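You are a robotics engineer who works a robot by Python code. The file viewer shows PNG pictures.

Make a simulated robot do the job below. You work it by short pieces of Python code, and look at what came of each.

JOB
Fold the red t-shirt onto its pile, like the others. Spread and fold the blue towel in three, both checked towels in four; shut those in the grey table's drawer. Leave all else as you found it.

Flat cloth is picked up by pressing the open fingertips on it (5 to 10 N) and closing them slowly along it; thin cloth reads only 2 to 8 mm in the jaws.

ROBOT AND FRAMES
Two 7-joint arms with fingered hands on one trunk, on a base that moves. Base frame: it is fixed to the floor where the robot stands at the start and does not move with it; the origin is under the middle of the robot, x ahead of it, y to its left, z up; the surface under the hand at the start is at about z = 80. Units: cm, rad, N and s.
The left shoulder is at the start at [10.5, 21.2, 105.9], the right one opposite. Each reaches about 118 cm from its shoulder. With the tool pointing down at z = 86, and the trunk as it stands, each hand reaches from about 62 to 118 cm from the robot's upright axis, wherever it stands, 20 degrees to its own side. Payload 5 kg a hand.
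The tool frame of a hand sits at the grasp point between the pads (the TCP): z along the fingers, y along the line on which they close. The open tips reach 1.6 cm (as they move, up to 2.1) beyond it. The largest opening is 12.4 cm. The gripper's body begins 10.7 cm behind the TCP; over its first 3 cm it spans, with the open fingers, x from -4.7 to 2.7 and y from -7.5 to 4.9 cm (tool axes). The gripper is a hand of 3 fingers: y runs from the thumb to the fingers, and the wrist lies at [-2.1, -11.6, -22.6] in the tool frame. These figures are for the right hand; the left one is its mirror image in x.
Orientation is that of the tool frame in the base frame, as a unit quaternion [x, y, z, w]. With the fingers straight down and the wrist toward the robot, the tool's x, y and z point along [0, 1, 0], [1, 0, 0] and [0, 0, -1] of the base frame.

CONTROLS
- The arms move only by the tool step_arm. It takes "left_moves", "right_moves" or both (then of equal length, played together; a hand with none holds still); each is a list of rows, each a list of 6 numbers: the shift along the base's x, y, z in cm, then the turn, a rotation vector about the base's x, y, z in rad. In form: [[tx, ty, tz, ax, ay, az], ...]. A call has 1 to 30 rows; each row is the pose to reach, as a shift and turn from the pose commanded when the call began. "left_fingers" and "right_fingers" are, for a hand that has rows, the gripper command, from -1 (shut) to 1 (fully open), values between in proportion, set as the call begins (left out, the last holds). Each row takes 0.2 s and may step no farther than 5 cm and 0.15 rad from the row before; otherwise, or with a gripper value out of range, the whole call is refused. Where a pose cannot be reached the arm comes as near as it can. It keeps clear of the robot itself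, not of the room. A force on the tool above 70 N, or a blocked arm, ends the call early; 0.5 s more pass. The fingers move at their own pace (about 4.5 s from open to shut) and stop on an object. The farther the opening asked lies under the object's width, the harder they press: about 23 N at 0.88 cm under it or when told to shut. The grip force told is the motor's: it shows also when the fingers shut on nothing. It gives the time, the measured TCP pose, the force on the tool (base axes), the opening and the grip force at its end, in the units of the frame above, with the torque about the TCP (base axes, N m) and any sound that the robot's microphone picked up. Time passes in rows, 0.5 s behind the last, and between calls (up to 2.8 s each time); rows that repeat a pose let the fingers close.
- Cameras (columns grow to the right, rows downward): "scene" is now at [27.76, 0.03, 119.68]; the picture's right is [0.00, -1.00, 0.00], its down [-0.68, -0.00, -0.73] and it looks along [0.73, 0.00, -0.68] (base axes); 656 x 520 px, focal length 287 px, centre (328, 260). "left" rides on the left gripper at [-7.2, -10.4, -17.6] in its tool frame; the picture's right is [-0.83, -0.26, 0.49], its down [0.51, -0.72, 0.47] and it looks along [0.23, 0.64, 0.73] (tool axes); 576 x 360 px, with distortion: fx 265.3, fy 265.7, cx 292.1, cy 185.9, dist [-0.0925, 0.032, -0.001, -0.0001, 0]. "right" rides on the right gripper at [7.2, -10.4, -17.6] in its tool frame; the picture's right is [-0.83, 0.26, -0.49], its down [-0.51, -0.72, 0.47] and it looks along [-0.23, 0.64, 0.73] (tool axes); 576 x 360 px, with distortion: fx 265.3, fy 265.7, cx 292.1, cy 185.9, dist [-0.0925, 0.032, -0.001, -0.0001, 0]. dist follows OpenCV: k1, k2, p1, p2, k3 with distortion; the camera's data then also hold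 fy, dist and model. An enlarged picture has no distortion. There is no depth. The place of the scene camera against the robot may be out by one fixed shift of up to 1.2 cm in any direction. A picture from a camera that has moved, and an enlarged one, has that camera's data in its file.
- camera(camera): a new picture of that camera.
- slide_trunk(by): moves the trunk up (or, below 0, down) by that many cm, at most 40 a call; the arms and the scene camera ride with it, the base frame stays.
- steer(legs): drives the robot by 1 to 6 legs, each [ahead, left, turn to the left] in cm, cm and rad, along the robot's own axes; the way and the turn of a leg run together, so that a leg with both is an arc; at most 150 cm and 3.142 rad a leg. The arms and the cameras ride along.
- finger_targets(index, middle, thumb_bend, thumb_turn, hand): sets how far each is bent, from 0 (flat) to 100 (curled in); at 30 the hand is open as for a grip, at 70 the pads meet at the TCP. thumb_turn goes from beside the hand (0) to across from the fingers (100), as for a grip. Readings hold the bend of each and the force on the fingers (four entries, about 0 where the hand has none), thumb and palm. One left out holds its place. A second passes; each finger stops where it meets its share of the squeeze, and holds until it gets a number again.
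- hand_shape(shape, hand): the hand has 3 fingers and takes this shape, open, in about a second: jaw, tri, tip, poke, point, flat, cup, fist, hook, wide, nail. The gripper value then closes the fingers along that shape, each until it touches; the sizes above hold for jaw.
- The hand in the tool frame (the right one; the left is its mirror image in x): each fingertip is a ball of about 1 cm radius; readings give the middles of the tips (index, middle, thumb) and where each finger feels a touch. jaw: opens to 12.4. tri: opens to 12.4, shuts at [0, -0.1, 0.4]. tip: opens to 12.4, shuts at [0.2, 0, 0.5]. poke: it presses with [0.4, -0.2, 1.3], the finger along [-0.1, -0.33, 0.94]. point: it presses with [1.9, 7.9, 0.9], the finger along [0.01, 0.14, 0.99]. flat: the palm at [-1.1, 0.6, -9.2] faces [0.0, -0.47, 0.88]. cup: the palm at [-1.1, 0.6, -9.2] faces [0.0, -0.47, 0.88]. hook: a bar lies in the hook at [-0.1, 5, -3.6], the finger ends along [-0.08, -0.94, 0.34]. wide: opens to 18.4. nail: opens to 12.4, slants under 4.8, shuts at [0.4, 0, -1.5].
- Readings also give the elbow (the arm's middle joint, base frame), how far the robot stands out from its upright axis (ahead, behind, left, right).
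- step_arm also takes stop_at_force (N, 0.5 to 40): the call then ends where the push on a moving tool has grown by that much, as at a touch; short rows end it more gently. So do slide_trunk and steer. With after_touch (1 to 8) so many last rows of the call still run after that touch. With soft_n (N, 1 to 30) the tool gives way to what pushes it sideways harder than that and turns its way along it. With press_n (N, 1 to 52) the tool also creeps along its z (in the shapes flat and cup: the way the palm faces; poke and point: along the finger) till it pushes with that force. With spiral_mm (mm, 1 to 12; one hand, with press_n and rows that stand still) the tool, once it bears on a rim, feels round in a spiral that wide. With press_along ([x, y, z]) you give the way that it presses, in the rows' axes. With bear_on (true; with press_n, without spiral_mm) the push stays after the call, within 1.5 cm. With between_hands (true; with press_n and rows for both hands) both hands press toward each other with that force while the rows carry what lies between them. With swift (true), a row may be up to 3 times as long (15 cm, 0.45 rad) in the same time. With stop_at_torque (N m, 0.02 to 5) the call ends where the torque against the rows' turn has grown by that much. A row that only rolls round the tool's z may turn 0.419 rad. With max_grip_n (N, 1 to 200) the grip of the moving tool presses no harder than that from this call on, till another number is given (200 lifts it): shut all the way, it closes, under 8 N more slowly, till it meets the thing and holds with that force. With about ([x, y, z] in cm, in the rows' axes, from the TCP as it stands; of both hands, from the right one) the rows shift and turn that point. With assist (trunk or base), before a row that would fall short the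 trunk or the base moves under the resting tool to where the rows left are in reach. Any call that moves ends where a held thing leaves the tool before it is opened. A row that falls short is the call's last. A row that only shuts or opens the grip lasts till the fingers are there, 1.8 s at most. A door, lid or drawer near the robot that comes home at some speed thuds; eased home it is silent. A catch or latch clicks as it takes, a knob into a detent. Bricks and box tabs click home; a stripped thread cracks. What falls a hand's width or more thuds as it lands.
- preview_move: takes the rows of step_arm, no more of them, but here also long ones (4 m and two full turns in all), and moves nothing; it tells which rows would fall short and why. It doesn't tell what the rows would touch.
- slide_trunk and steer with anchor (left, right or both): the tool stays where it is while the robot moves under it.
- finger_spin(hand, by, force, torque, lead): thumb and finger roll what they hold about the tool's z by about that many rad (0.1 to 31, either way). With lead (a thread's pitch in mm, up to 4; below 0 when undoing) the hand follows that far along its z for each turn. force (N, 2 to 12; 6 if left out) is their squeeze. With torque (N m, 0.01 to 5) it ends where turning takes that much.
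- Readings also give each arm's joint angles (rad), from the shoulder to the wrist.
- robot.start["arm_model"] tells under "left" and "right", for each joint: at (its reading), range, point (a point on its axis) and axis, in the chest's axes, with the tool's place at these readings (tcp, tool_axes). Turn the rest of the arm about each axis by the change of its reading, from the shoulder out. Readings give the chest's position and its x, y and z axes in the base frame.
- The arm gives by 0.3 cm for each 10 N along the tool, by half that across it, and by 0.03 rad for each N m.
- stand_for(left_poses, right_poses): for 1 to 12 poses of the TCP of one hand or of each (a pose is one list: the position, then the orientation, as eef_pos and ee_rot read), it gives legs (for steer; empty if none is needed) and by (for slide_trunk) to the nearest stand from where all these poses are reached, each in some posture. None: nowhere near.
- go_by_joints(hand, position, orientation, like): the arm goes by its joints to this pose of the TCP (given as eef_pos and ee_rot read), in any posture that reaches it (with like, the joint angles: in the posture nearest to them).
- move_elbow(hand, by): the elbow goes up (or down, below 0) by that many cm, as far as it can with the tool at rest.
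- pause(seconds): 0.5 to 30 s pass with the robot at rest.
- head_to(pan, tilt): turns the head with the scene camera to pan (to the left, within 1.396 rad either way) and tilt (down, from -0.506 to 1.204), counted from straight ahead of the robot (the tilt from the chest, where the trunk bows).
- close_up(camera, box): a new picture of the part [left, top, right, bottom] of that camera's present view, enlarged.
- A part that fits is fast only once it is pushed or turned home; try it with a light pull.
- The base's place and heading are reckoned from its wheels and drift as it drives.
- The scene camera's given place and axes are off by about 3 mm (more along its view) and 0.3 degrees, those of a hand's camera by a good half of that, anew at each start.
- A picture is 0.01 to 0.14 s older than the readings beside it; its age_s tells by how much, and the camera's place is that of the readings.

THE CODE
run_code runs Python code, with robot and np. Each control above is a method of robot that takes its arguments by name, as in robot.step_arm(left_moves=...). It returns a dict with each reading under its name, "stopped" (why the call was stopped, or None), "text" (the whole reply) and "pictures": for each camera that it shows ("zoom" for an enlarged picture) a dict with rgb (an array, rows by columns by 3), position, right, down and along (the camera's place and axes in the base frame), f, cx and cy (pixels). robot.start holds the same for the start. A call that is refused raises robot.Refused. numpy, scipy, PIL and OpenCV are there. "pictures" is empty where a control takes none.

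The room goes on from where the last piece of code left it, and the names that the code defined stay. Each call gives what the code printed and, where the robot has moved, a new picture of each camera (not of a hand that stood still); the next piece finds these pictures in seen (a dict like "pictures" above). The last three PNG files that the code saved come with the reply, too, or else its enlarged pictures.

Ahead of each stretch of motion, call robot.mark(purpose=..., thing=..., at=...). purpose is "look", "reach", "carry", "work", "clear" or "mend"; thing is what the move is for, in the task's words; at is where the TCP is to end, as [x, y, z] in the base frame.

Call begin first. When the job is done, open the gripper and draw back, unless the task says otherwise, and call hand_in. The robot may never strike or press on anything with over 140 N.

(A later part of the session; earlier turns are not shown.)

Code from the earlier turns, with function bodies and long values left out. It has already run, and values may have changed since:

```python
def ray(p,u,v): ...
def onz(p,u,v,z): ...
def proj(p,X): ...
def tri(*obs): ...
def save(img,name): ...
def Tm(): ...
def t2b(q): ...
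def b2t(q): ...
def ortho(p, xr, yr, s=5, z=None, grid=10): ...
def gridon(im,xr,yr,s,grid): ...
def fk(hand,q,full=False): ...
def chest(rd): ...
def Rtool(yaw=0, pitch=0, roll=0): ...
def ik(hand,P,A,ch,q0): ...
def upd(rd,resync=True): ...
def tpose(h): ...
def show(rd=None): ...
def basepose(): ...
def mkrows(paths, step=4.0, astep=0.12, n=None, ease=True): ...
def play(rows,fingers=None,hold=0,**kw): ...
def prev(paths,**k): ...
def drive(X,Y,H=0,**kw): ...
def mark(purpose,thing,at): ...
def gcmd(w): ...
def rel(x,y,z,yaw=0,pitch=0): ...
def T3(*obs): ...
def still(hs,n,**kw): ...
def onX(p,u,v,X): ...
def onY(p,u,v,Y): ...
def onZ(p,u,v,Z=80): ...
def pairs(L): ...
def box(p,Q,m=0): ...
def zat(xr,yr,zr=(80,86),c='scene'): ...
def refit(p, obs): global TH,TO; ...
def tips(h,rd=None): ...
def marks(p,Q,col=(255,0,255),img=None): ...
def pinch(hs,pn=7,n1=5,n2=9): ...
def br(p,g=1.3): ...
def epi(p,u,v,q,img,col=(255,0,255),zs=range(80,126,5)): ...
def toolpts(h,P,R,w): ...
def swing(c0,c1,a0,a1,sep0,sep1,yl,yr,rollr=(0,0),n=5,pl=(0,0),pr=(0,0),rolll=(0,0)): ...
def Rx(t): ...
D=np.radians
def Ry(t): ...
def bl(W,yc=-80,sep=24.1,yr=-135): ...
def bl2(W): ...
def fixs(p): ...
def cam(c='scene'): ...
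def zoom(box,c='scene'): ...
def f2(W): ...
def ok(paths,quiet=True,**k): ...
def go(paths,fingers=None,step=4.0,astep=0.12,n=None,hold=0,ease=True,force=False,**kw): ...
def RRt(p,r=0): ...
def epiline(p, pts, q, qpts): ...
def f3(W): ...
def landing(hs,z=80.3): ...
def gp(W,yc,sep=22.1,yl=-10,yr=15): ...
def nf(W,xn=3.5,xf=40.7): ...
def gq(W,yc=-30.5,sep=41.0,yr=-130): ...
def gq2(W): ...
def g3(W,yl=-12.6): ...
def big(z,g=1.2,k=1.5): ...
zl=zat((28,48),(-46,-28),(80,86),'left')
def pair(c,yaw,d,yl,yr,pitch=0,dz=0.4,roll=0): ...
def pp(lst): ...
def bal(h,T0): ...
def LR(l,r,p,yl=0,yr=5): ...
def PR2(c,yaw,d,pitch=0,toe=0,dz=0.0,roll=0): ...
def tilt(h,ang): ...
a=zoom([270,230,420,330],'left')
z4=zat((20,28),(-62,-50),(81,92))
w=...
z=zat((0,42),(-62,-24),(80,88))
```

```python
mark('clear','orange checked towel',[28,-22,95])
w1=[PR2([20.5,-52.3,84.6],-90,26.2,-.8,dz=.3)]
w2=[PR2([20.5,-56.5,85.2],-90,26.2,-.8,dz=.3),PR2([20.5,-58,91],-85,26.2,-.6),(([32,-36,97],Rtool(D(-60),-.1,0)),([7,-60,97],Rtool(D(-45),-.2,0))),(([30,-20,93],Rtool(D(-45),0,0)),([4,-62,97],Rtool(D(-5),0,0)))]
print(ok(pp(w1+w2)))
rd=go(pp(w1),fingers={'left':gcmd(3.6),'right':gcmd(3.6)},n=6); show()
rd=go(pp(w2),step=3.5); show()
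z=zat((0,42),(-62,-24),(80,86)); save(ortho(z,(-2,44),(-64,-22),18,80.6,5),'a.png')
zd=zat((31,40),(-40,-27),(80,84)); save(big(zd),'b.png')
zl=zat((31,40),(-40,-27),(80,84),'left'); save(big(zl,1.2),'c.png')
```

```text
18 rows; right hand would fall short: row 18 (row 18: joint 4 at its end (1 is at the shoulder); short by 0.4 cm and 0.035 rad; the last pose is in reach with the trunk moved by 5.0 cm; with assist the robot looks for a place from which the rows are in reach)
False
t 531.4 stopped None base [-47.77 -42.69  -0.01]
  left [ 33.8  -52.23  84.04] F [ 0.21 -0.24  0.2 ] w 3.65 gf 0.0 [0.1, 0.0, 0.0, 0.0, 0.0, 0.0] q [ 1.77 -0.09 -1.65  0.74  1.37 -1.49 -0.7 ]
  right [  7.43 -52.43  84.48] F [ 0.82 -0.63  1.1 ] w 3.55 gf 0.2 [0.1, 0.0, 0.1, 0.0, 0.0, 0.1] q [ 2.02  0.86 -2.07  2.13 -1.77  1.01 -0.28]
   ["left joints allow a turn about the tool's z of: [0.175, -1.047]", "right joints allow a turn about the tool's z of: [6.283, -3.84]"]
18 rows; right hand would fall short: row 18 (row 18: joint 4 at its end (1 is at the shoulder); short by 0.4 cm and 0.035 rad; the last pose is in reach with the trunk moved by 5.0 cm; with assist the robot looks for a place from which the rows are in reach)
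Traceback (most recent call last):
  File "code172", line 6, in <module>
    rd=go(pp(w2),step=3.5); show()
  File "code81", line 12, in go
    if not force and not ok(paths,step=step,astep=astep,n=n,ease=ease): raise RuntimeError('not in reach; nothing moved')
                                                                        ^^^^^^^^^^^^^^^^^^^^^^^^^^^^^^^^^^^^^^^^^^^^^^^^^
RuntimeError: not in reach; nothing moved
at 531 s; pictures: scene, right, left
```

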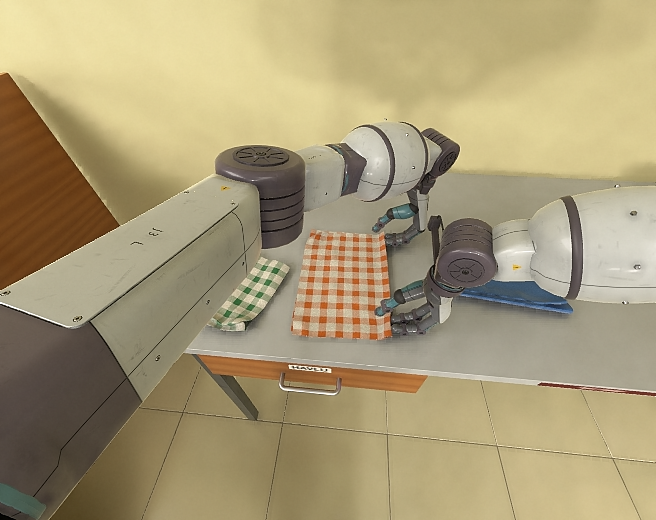

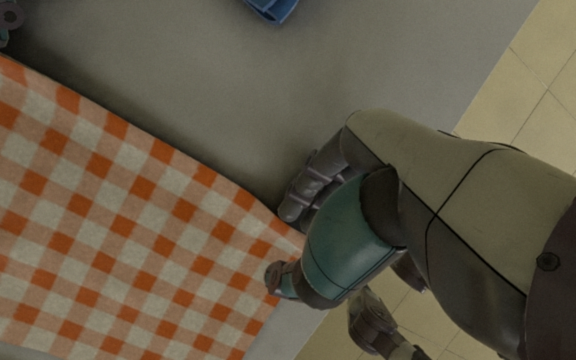

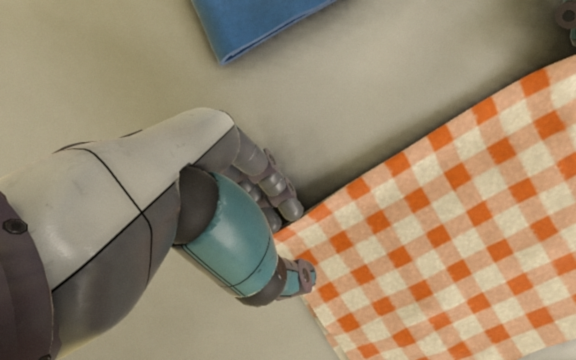

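```python
w2=[PR2([20.5,-54.5,87],-90,26.2,-.75,dz=.3),PR2([20.5,-54.5,92],-82,26.2,-.5),(([32,-36,97],Rtool(D(-60),-.1,0)),([8,-60,97],Rtool(D(-50),-.2,0))),(([30,-20,93],Rtool(D(-45),0,0)),([8,-68,96],Rtool(D(-15),0,0)))]
rd=go(pp(w2),step=3.5); show()
z=zat((0,42),(-62,-24),(80,86)); save(ortho(z,(-2,44),(-64,-22),18,80.6,5),'a.png')
zd=zat((31,40),(-40,-27),(80,84)); save(big(zd),'b.png')
zl=zat((31,40),(-40,-27),(80,84),'left'); save(big(zl,1.2),'c.png')
```

```text
t 535.1 stopped None base [-47.77 -42.69  -0.01]
  left [ 30.21 -19.87  92.41] F [ 0.   -0.76  0.2 ] w 3.62 gf 0.1 [0.1, 0.0, 0.0, 0.1, 0.0, 0.1] q [ 1.61  0.96 -1.31  1.68  1.42 -0.89 -0.12]
  right [  8.02 -68.13  95.57] F [ 0.08 -0.18 -0.3 ] w 3.55 gf 0.0 [0.0, 0.0, 0.1, 0.1, 0.0, 0.0] q [ 2.28  1.13 -2.17  2.42 -2.42  1.3  -1.41]
   ["left joints allow a turn about the tool's z of: [2.793, -2.967]", "right joints allow a turn about the tool's z of: [5.061, -1.047]"]
at 535 s; pictures: scene, right, left, a.png, b.png, c.png
```

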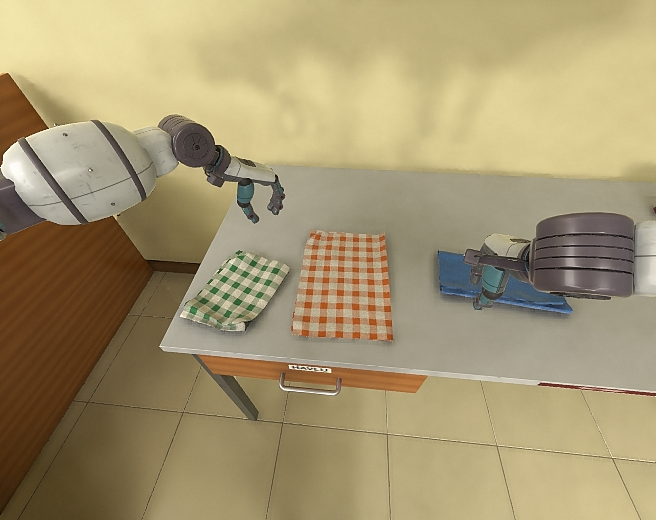

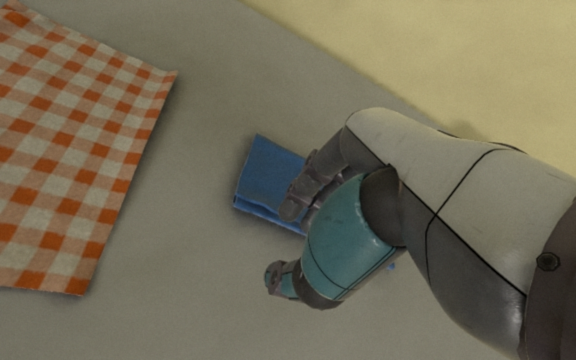

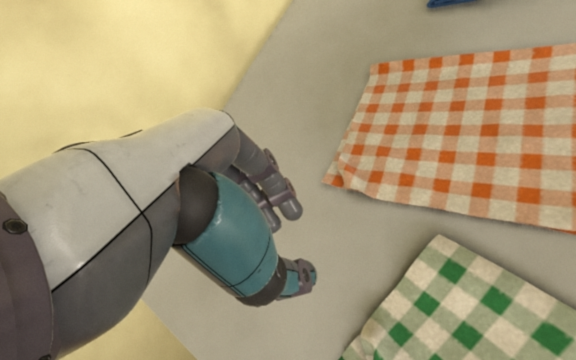

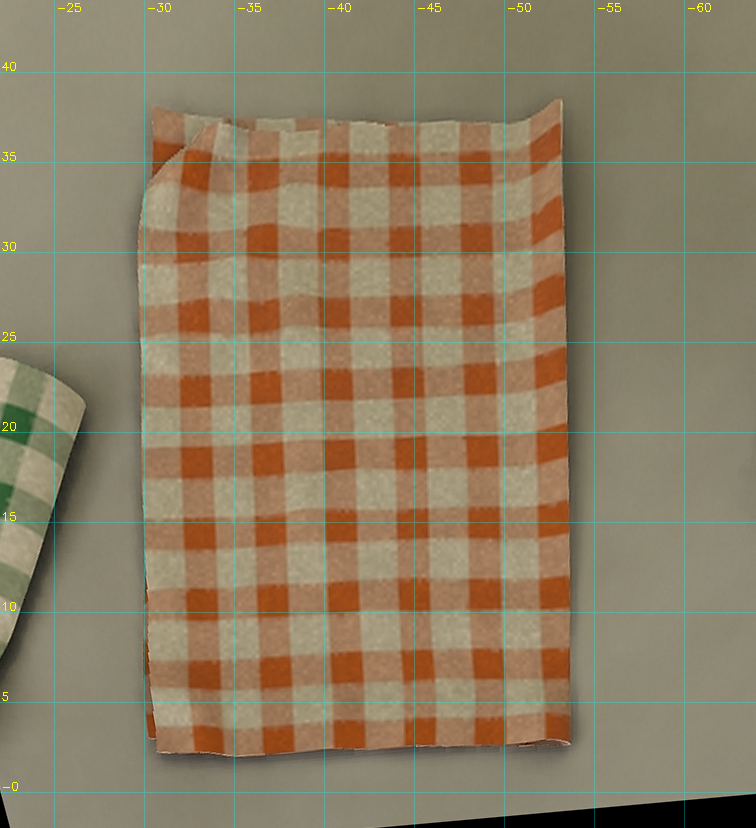

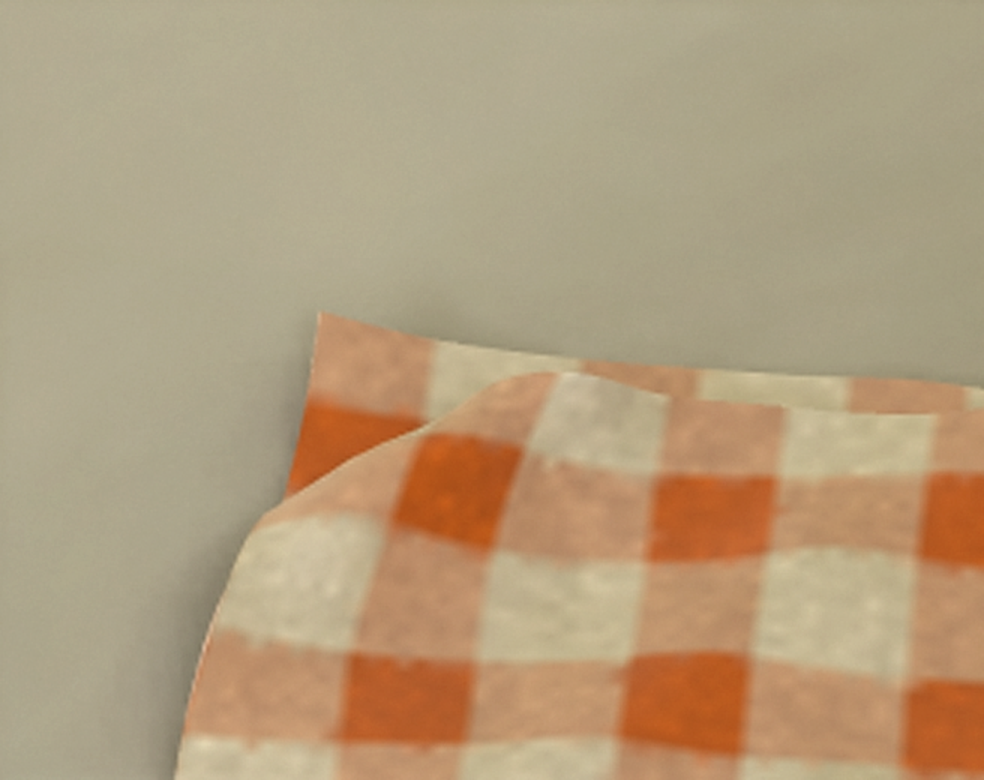

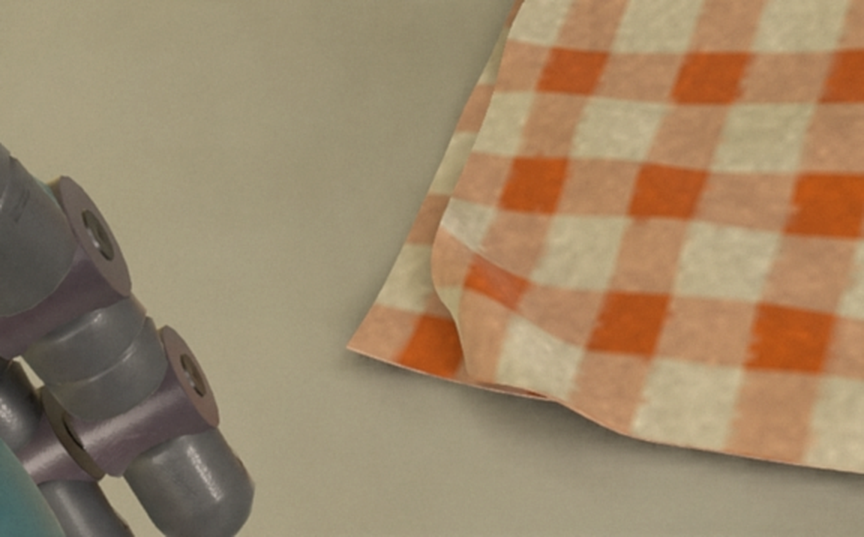

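```python
zh=zat((-8,-2),(-48,-24),(64,80)); save(big(zh),'a.png')
zf=zat((-8,-2),(-64,-2),(60,80)); save(big(zf),'b.png')
pr=cam('right'); pl=cam('left')
print(basepose(), zh['position'])
```

```text
[-47.77 -42.69  -0.01] [ 56.35  11.08 141.29]
at 535 s; pictures: a.png, b.png
```

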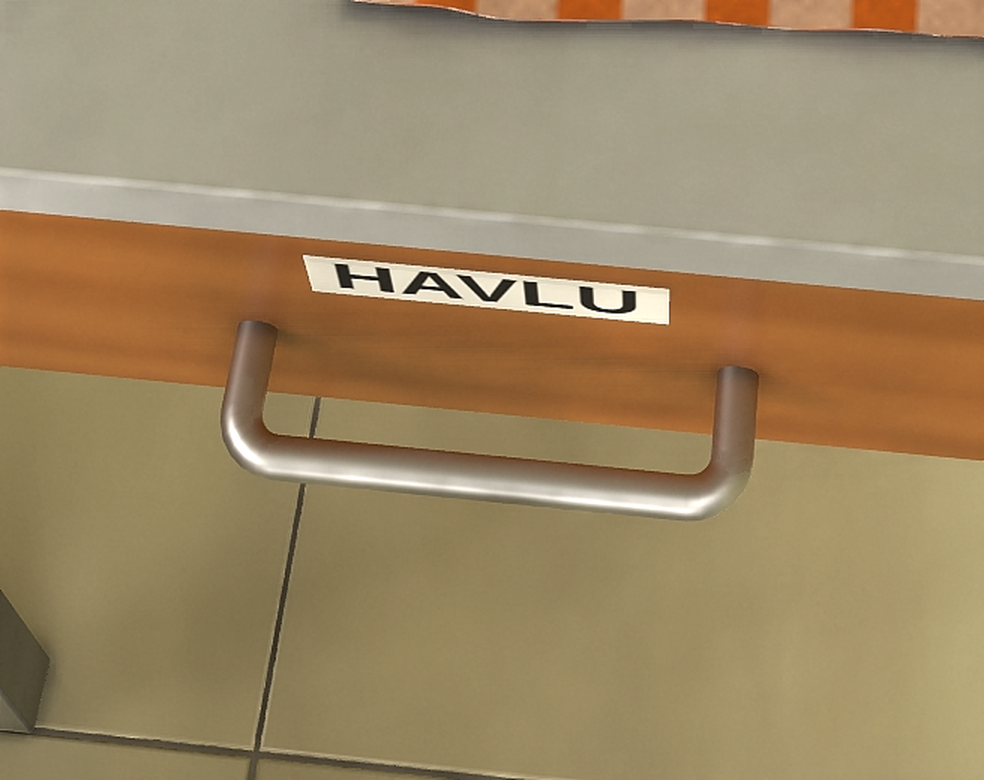

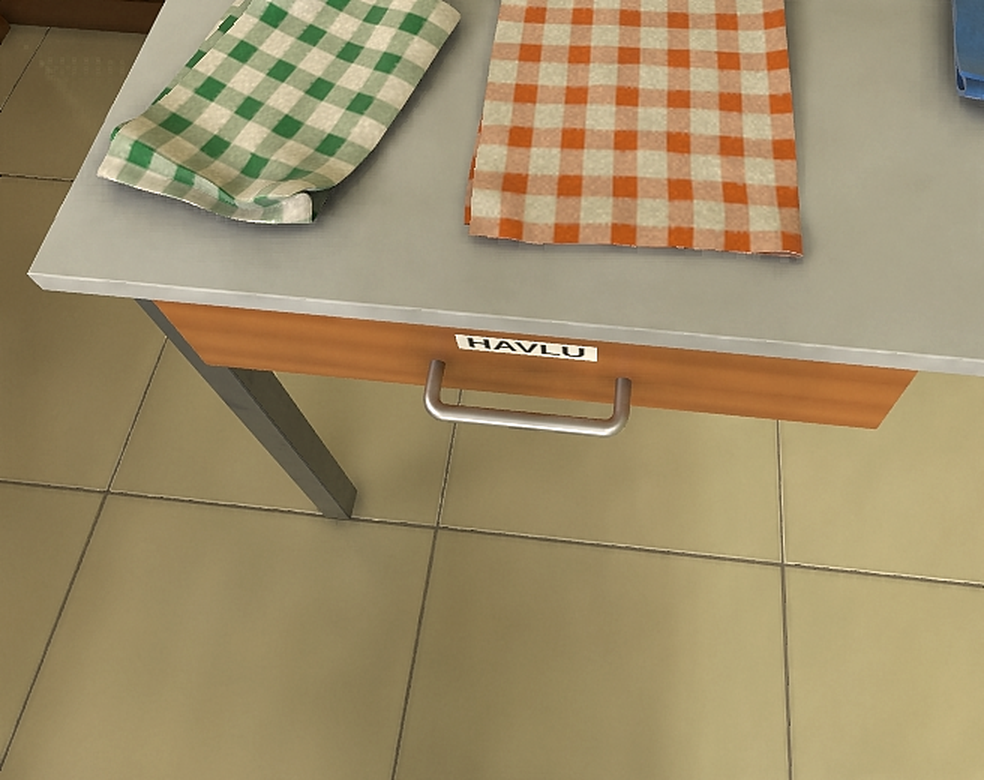

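```python
for nm,(u,v) in {'postL':(258,328),'postR':(738,374)}.items():
    print(nm,[np.round(onX(zh,u/1.5,v/1.5,X),1) for X in (-3,-2,-1)])
for nm,(u,v) in {'frontBL':(207,365),'frontBR':(877,429),'frontTR':(917,372),'frontTL':(156,302)}.items():
    print(nm,[np.round(onX(zf,u/1.5,v/1.5,X),1) for X in (-3,-2,-1)])
print('bar',[np.round(onZ(zh,480/1.5,478/1.5,z_),1) for z_ in (68,69,70,71,72)])
def sh(path,B):
    d=np.array([basepose()[0]-B[0],basepose()[1]-B[1],0])
    return {h:[(np.array(p,float)+d,R) for p,R in path[h]] for h in path}
tests={'orange':pp([PR2([20,-42,90],0,18,toe=8),PR2([20,-42,82],0,18,toe=8)]),
 'blue':pp([PR2([17,-81,92],-6,22),PR2([17,-81,82],-6,22)]),
 'green':pp([PR2([0,-20,95],-15,22),PR2([3,-12,85],-15,11,.4,roll=.35)])}
for B in [(-72,-45),(-72,-52),(-75,-52),(-72,-58)]:
    print(B,{k:ok(sh(v,B),quiet=True) for k,v in tests.items()})
```

```text
postL [array([ -3. , -28.3,  70.1]), array([ -2. , -27.8,  67.2]), array([ -1. , -27.3,  64.3])]
postR [array([ -3. , -42.1,  69.9]), array([ -2. , -42.2,  67. ]), array([ -1. , -42.2,  64.1])]
frontBL [array([-3. , -9.1, 64.8]), array([-2. , -7.8, 61.7]), array([-1. , -6.5, 58.6])]
frontBR [array([ -3. , -61.7,  64.4]), array([ -2. , -62.5,  61.3]), array([ -1. , -63.3,  58.2])]
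frontTR [array([ -3. , -61.6,  76.6]), array([ -2. , -62.4,  74. ]), array([ -1. , -63.2,  71.3])]
frontTL [array([-3. , -9.2, 77. ]), array([-2. , -7.9, 74.4]), array([-1. , -6.6, 71.7])]
bar [array([ -5.9, -35. ,  68. ]), array([ -6.2, -35.1,  69. ]), array([ -6.5, -35.2,  70. ]), array([ -6.8, -35.3,  71. ]), array([ -7.1, -35.4,  72. ])]
(-72, -45) {'orange': True, 'blue': True, 'green': True}
(-72, -52) {'orange': True, 'blue': True, 'green': True}
(-75, -52) {'orange': True, 'blue': True, 'green': True}
(-72, -58) {'orange': True, 'blue': True, 'green': True}
at 535 s; pictures: scene
```

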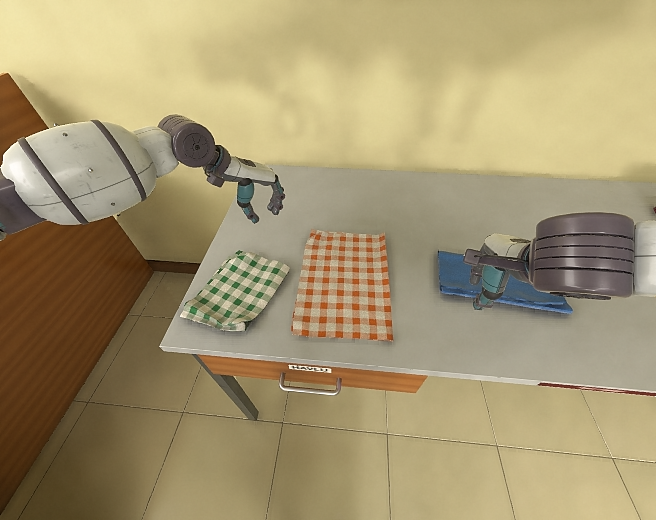

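```python
mark('reach','drawer handle',[-6,-35,70])
rd=drive(-75,-50,0); show()
p=cam('scene'); save(big(p),'a.png')
zh2=zat((-8,-2),(-48,-24),(64,80)); save(big(zh2),'b.png')
```

```text
t 537.7 stopped None base [-74.58 -49.89   0.  ]
  left [  3.06 -26.38  92.36] F [ 0.3 -0.2  0.1] w 3.62 gf 0.1 [0.0, 0.1, 0.0, 0.1, 0.1, 0.1] q [ 1.61  0.96 -1.31  1.68  1.42 -0.89 -0.12]
  right [-18.51 -74.83  95.52] F [ 0.17 -0.14  0.  ] w 3.55 gf 0.2 [0.0, 0.0, 0.0, 0.0, 0.0, 0.0] q [ 2.28  1.13 -2.17  2.42 -2.42  1.31 -1.41]
at 538 s; pictures: scene, right, left, a.png, b.png
```

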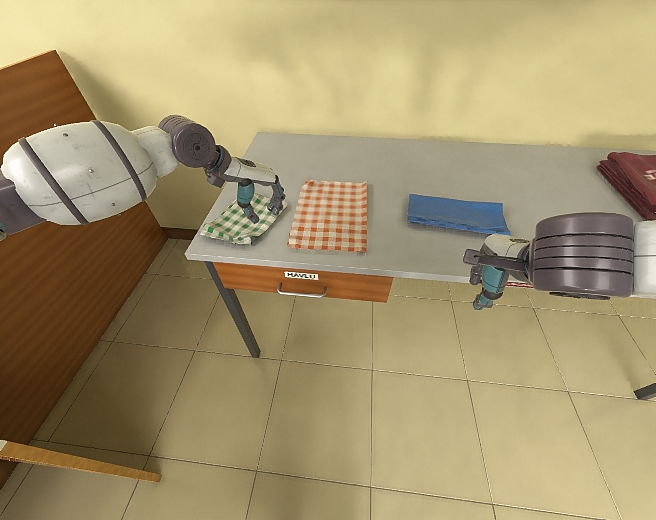

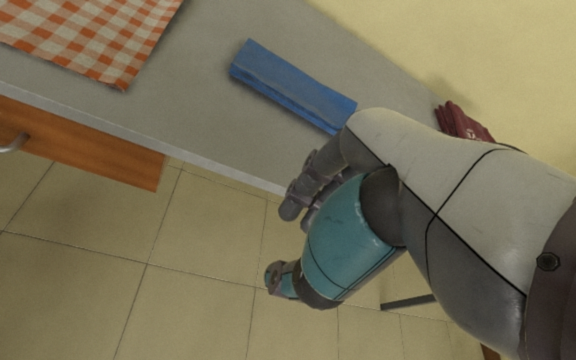

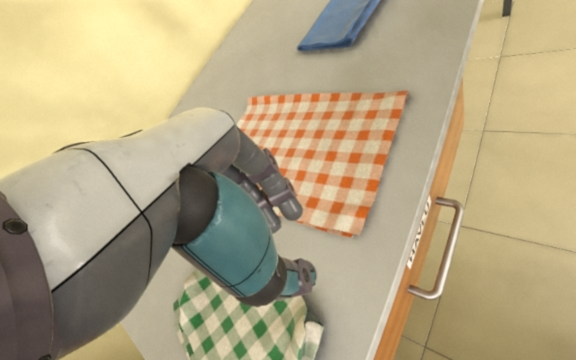

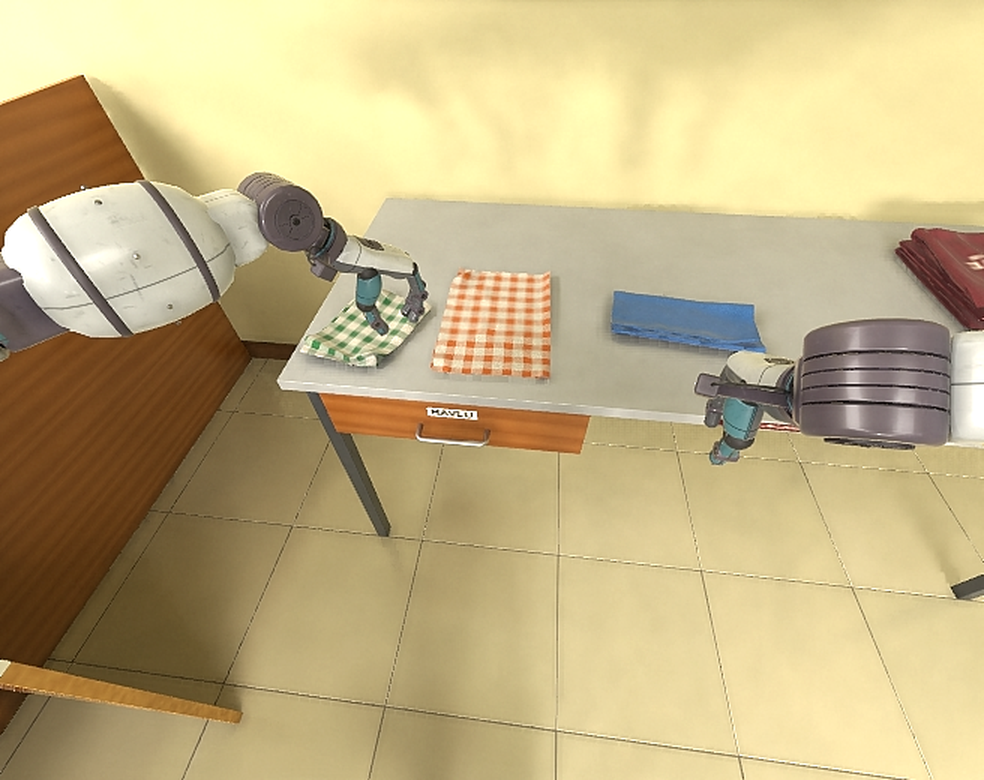

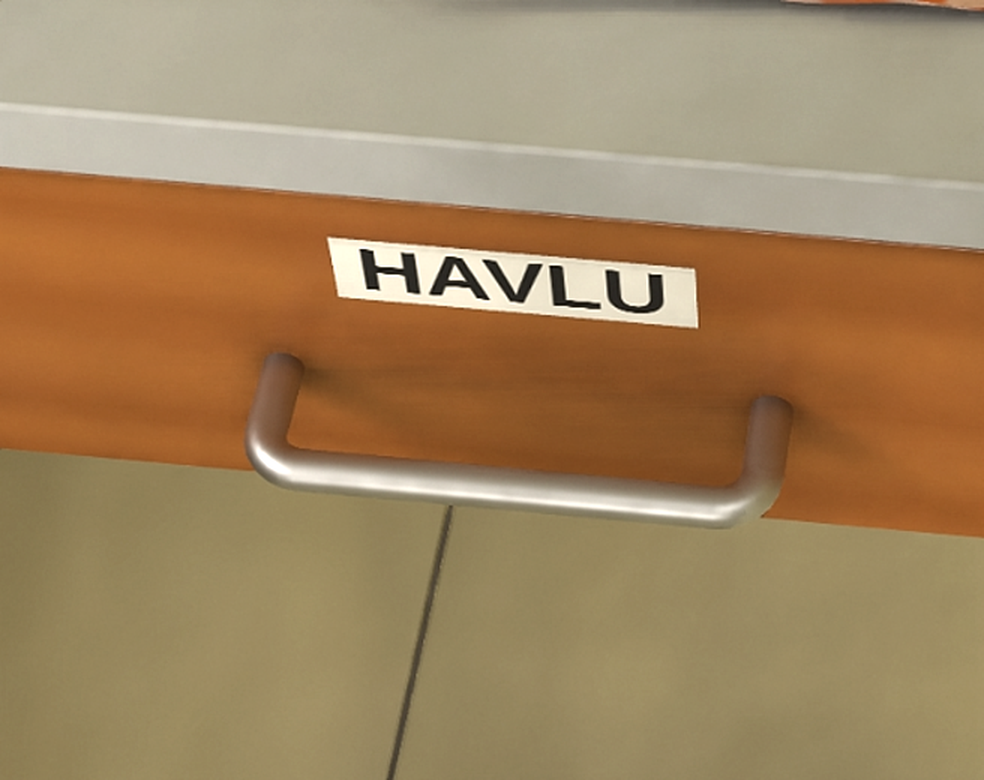

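```python
zl=zoom([385,180,485,315],'left'); save(big(zl,1.1,2),'a.png')
zs=zat((0,8),(-58,0),(80,81)); 
zs=zat((-4,40),(-58,2),(80,82)); save(big(zs),'b.png')
```

```text
at 538 s; pictures: a.png, b.png
```

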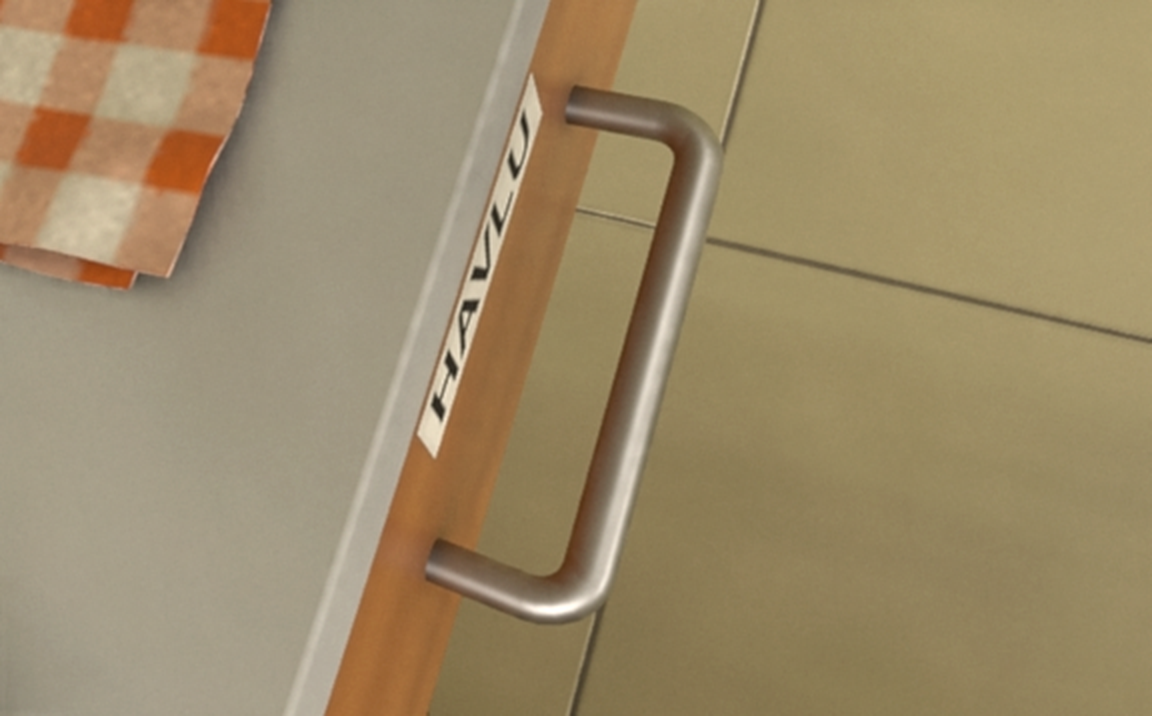

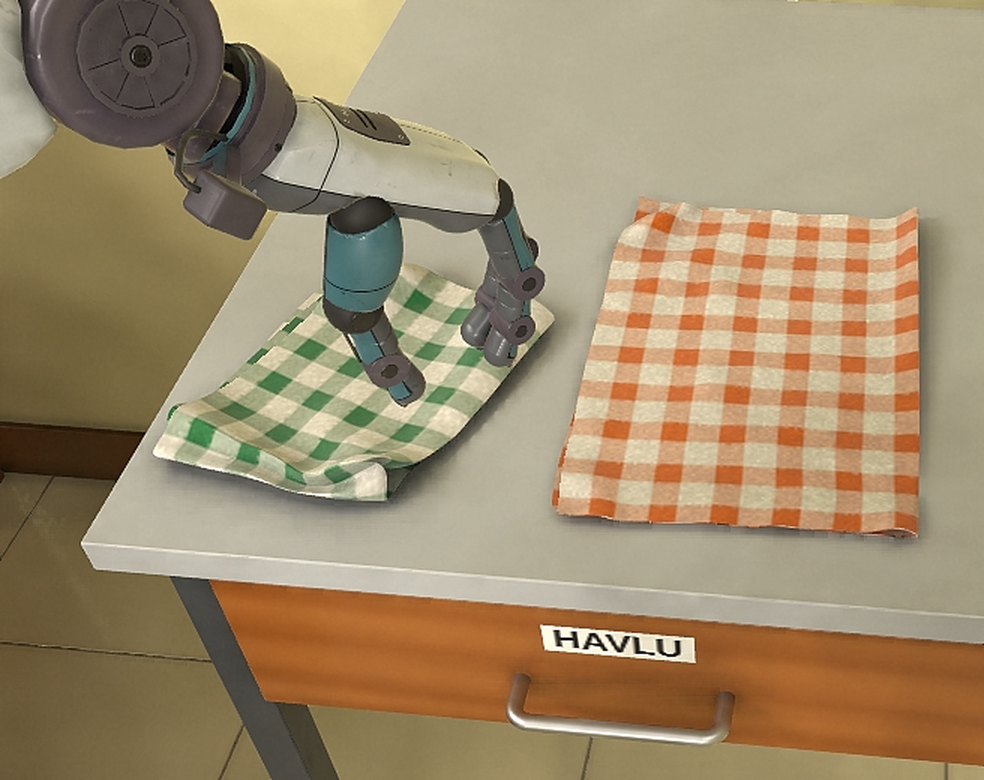

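```python
print('postL',T3((zh2,283/1.5,366/1.5),(zl,434/2,560/2)))
print('postR',T3((zh2,772/1.5,409/1.5),(zl,572/2,105/2)))
print('bendL',T3((zh2,272/1.5,462/1.5),(zl,575/2,595/2)))
print('bendR',T3((zh2,755/1.5,500/1.5),(zl,692/2,132/2)))
print('labTL',T3((zh2,327/1.5,237/1.5),(zl,417/2,434/2)),T3((zh2,327/1.5,237/1.5),(zh,302/1.5,254/1.5)))
print('labBR',T3((zh2,698/1.5,328/1.5),(zl,543/2,113/2)),T3((zh2,698/1.5,328/1.5),(zh,669/1.5,325/1.5)))
print('table corner',onZ(zs,81/1.5,543/1.5,80), onZ(zf,27/1.5,273/1.5,80))
print('edge',onZ(zs,980/1.5,617/1.5,80), onZ(zf,980/1.5,357/1.5,80))
print('orange NR',onZ(zs,918/1.5,535/1.5,80.8), onZ(zf,802/1.5,255/1.5,80.8))
print('orange NL',onZ(zs,557/1.5,514/1.5,80.5), onZ(zf,470/1.5,235/1.5,80.5))
```

```text
postL (array([ -2.24, -28.56,  69.  ]), array([0.1, 0.1]))
postR (array([ -2.47, -42.52,  69.06]), array([0.01, 0.01]))
bendL (array([ -5.56, -28.98,  69.04]), array([0.12, 0.12]))
bendR (array([ -5.53, -42.37,  68.98]), array([0.02, 0.02]))
labTL (array([ -2.28, -30.54,  75.14]), array([0.09, 0.09])) (array([ -2.84, -30.41,  75.7 ]), array([0.23, 0.23]))
labBR (array([ -2.48, -40.53,  72.6 ]), array([0.02, 0.02])) (array([ -2.85, -40.35,  72.98]), array([0.22, 0.22]))
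table corner [-2.54 -1.66 80.  ] [-2.97 -1.23 80.  ]
edge [ -2.94 -57.98  80.  ] [ -2.98 -64.68  80.  ]
orange NR [  2.69 -54.13  80.8 ] [  2.64 -53.59  80.8 ]
orange NL [  2.5 -31.2  80.5] [  2.24 -30.82  80.5 ]
at 538 s; pictures: none, as the robot has not moved
```

```python
bar=np.array([-6.0,-35.5,69.0])
def hpath(R,Xe,R2=None):
    R2=R if R2 is None else R2
    G=bar+0.4*R[:,2]
    return {'left':[([-8,-28,92],Rtool(D(-25),0.3,0)),(G-8*R[:,2]+[0,0,1],R),(G,R),(G+[Xe,0,0],R2)]}
for pitch in (0.7,0.95):
  for yaw,roll in ((0,0),(-15,0),(-15,-0.3),(0,-0.4),(-20,-0.5)):
    R=Rtool(D(yaw),pitch,roll)
    res=[Xe for Xe in (-20,-25,-30,-35,-40) if ok(hpath(R,Xe),quiet=True)]
    print(pitch,yaw,roll,res,np.round(R[:,1],2),np.round(R[:,2],2))
```

```text
0.7 0 0 [-20, -25, -30, -35, -40] [0.76 0.   0.64] [ 0.64  0.   -0.76]
0.7 -15 0 [-20, -25, -30, -35, -40] [ 0.74 -0.2   0.64] [ 0.62 -0.17 -0.76]
0.7 -15 -0.3 [-20, -25, -30, -35, -40] [ 0.74 -0.2   0.64] [ 0.52 -0.44 -0.73]
0.7 0 -0.4 [-20, -25, -30, -35, -40] [0.76 0.   0.64] [ 0.59 -0.39 -0.7 ]
0.7 -20 -0.5 [-20, -25, -30, -35, -40] [ 0.72 -0.26  0.64] [ 0.37 -0.64 -0.67]
0.95 0 0 [-20, -25, -30, -35, -40] [0.58 0.   0.81] [ 0.81  0.   -0.58]
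0.95 -15 0 [-20, -25, -30, -35, -40] [ 0.56 -0.15  0.81] [ 0.79 -0.21 -0.58]
0.95 -15 -0.3 [-20, -25, -30, -35, -40] [ 0.56 -0.15  0.81] [ 0.67 -0.49 -0.56]
0.95 0 -0.4 [-20, -25, -30, -35, -40] [0.58 0.   0.81] [ 0.75 -0.39 -0.54]
0.95 -20 -0.5 [-20, -25, -30, -35, -40] [ 0.55 -0.2   0.81] [ 0.51 -0.69 -0.51]
at 538 s; pictures: scene
```

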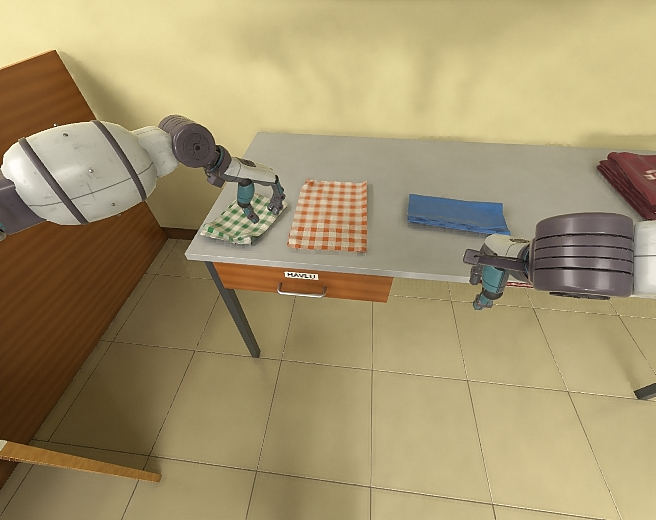

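```python
RH=Rtool(0,0.9,-0.15); bar=np.array([-6.0,-34.0,69.0]); G=bar+0.2*RH[:,2]
Pl=np.array(tpose('left'))
path={'left':[([-7,-28,90],Rtool(D(-25),0.35,-0.05)),(G-9*RH[:,2]+[0,0,1.5],Rtool(D(-3),0.8,-0.14)),(G-4.5*RH[:,2],RH)]}
mark('reach','drawer handle',G)
rd=go(path,fingers={'left':gcmd(3.0)},step=3.5); show(); print(G-4.5*RH[:,2])
zl=zoom([200,120,450,330],'left'); save(big(zl,1.2,2),'a.png')
zh3=zat((-10,-2),(-46,-24),(64,78)); save(big(zh3),'b.png')
```

```text
t 540.7 stopped None base [-74.6  -49.88   0.  ]
  left [ -9.43 -33.35  71.72] F [ 0.3 -0.2  0.3] w 3.02 gf 0.0 [0.0, 0.1, 0.1, 0.0, 0.0, 0.0] q [ 0.45  0.72 -0.79  1.83 -1.33 -0.69  2.03]
  right [-18.59 -74.81  95.58] F [ 0.26 -0.1   0.2 ] w 3.55 gf 0.1 [0.0, 0.0, 0.0, 0.1, 0.1, 0.0] q [ 2.28  1.13 -2.17  2.42 -2.42  1.31 -1.41]
   ["left joints allow a turn about the tool's z of: [4.887, -3.491]"]
[ -9.33 -33.36  71.64]
at 541 s; pictures: scene, left, a.png, b.png
```

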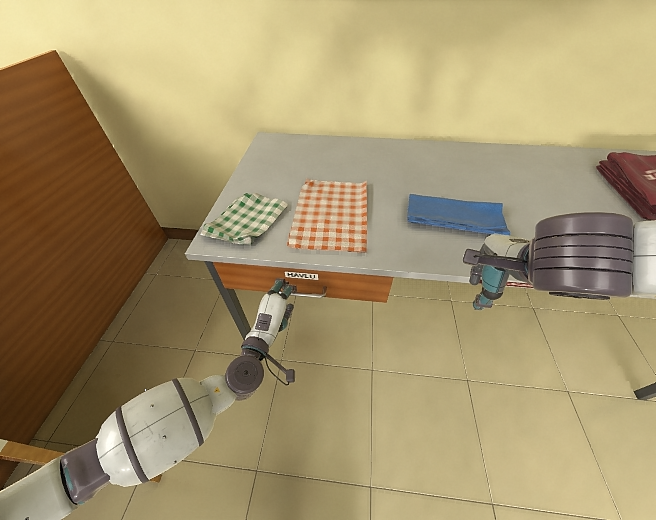

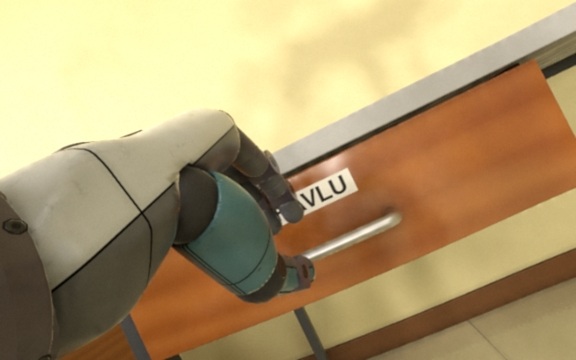

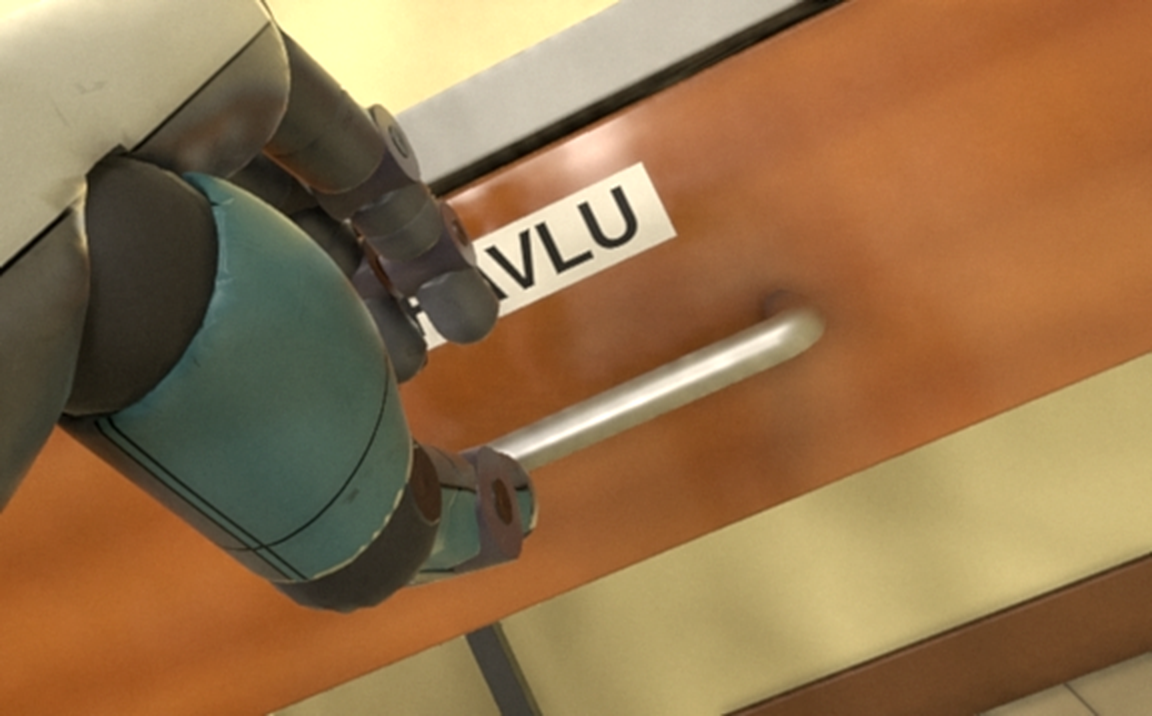

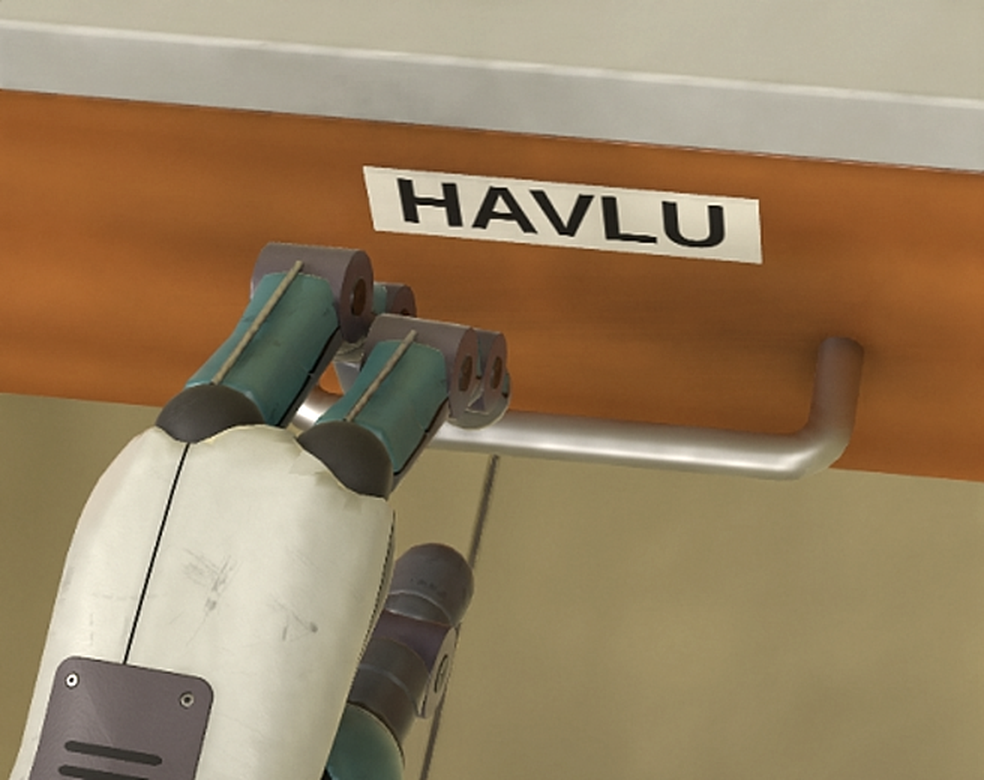

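```python
b1=onX(zl,620/2,410/2,-6.0); print('bar',b1, T3((zl,676/2,236/2),(zh3,762/1.5,263/1.5)), onZ(zh3,640/1.5,445/1.5,b1[2]))
print('front BR..', onX(zl,900/2,457/2,-2.35), 'top', onX(zl,640/2,100/2,-2.35))
```

```text
bar [ -6.   -36.78  69.15] (array([ -2.5 , -40.56,  72.61]), array([0.05, 0.05])) [ -5.97 -37.71  69.15]
front BR.. [ -2.35 -43.82  63.45] top [ -2.35 -41.48  77.  ]
at 541 s; pictures: none, as the robot has not moved
```

```python
bar=np.array([-6.0,-34.0,69.1]); G=bar+0.2*RH[:,2]
rd=go({'left':[(G,RH)]},step=1.5,stop_at_force=8); show()
rd=still(['left'],6,fingers=-1); show(); print(rd['left_fingertips'])
mark('work','drawer',G+[-32,0,0])
Pl=np.array(tpose('left'))
rd=go({'left':[(Pl+[-3,0,0],RH)]},step=0.7,stop_at_force=30); show(); print(rd['text'][:200] if rd['stopped'] else '')
zh3=zat((-14,-2),(-64,-6),(64,78)); save(big(zh3),'b.png')
```

```text
t 543.5 stopped None base [-74.58 -49.89   0.  ]
  left [ -5.92 -33.9   69.01] F [-0.05 -0.13  0.5 ] w 3.02 gf 0.1 [0.0, 0.1, 0.0, 0.0, 0.0, 0.0] q [ 0.5   0.65 -0.8   1.7  -1.39 -0.65  2.1 ]
  right [-18.57 -74.82  95.55] F [ 0.26 -0.1   0.2 ] w 3.55 gf 0.1 [0.0, 0.0, 0.1, 0.0, 0.1, 0.0] q [ 2.28  1.13 -2.17  2.42 -2.42  1.31 -1.41]
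   ["left joints allow a turn about the tool's z of: [4.887, -3.665]"]
t 546.1 stopped None base [-74.58 -49.89   0.  ]
  left [ -5.84 -33.93  69.05] F [ 2.54 -0.31  1.5 ] w 0.55 gf 23.3 [14.9, 8.3, 0.1, 0.0, 21.3, 0.0] q [ 0.5   0.65 -0.8   1.7  -1.39 -0.65  2.1 ]
  right [-18.57 -74.82  95.54] F [ 0.26 -0.1   0.1 ] w 3.55 gf 0.0 [0.1, 0.0, 0.0, 0.0, 0.0, 0.0] q [ 2.28  1.13 -2.17  2.42 -2.42  1.31 -1.41]
   ["left joints allow a turn about the tool's z of: [4.887, -3.665]"]
[[-0.92, 1.4, 0.5], [1.66, 1.26, 0.51], [-0.09, -1.28, 0.32]]
t 547.8 stopped None base [-74.59 -49.89   0.  ]
  left [ -8.83 -33.9   69.06] F [2.95 1.5  0.3 ] w 0.55 gf 23.2 [14.7, 8.3, 0.1, 0.0, 21.6, 0.1] q [ 0.46  0.68 -0.81  1.75 -1.4  -0.69  2.09]
  right [-18.57 -74.81  95.55] F [ 0.26 -0.1   0.  ] w 3.55 gf 0.1 [0.0, 0.1, 0.1, 0.0, 0.1, 0.0] q [ 2.28  1.13 -2.17  2.42 -2.42  1.31 -1.41]
   ["left joints allow a turn about the tool's z of: [4.887, -3.491]"]
at 548 s; pictures: scene, left, b.png
```

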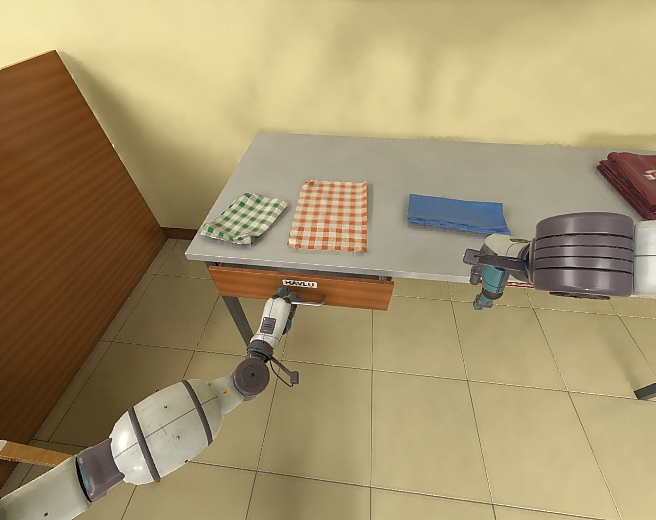

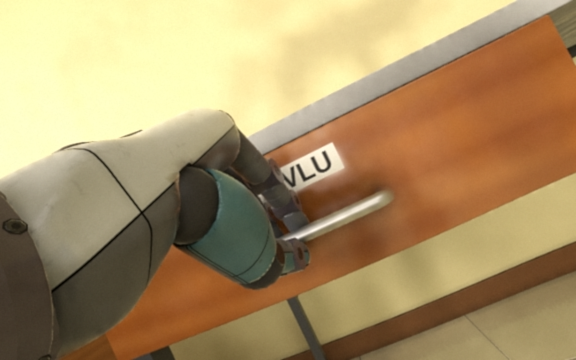

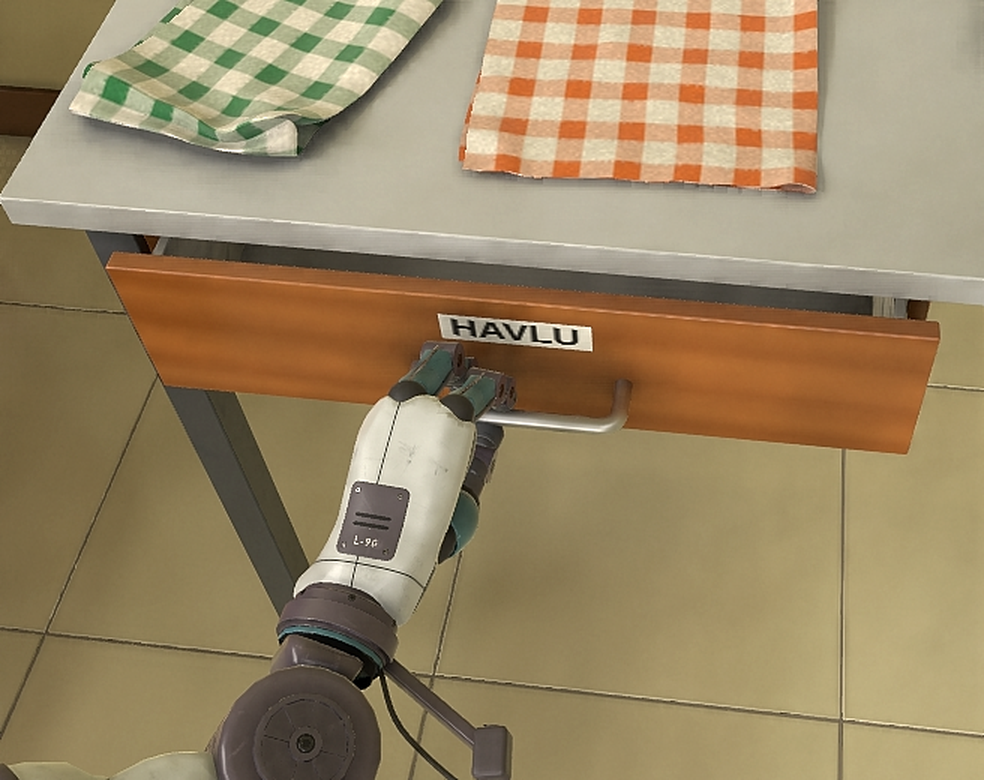

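```python
Pl=np.array(tpose('left'))
rd=go({'left':[(Pl+[-18,0,0],RH)]},step=2.2,soft_n=6); show()
Pl=np.array(tpose('left'))
pth={'left':[(np.array([-5.85-35,Pl[1],Pl[2]]),RH)]}
print(ok(pth))
rd=go(pth,step=0.6,ease=False,stop_at_force=6); show(); print(rd['stopped'])
zd=zat((-45,0),(-64,-6),(64,78)); save(big(zd),'b.png')
```

```text
t 550.3 stopped None base [-74.59 -49.88   0.  ]
  left [-26.76 -33.7   69.07] F [3.45 5.86 3.4 ] w 0.55 gf 22.9 [15.8, 8.7, 0.0, 0.0, 20.9, 0.0] q [ 0.15  0.8  -0.83  1.98 -1.58 -0.88  2.14]
  right [-18.58 -74.77  95.57] F [ 0.21 -0.24  0.1 ] w 3.55 gf 0.0 [0.1, 0.0, 0.0, 0.0, 0.0, 0.0] q [ 2.28  1.13 -2.17  2.42 -2.42  1.31 -1.41]
   ["left joints allow a turn about the tool's z of: [1.222, -2.269]"]
True
t 556.4 stopped None base [-74.59 -49.89   0.  ]
  left [-40.75 -33.51  69.11] F [3.44 7.39 3.6 ] w 0.55 gf 23.2 [16.0, 8.7, 0.1, 0.1, 21.0, 0.1] q [-0.06  0.87 -0.91  2.05 -1.77 -1.07  2.21]
  right [-18.58 -74.8   95.56] F [ 0.17 -0.14  0.1 ] w 3.55 gf 0.1 [0.1, 0.0, 0.1, 0.0, 0.0, 0.0] q [ 2.28  1.13 -2.17  2.42 -2.42  1.31 -1.41]
   ["left joints allow a turn about the tool's z of: [1.396, -2.967]"]
None
at 556 s; pictures: scene, left, b.png
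```

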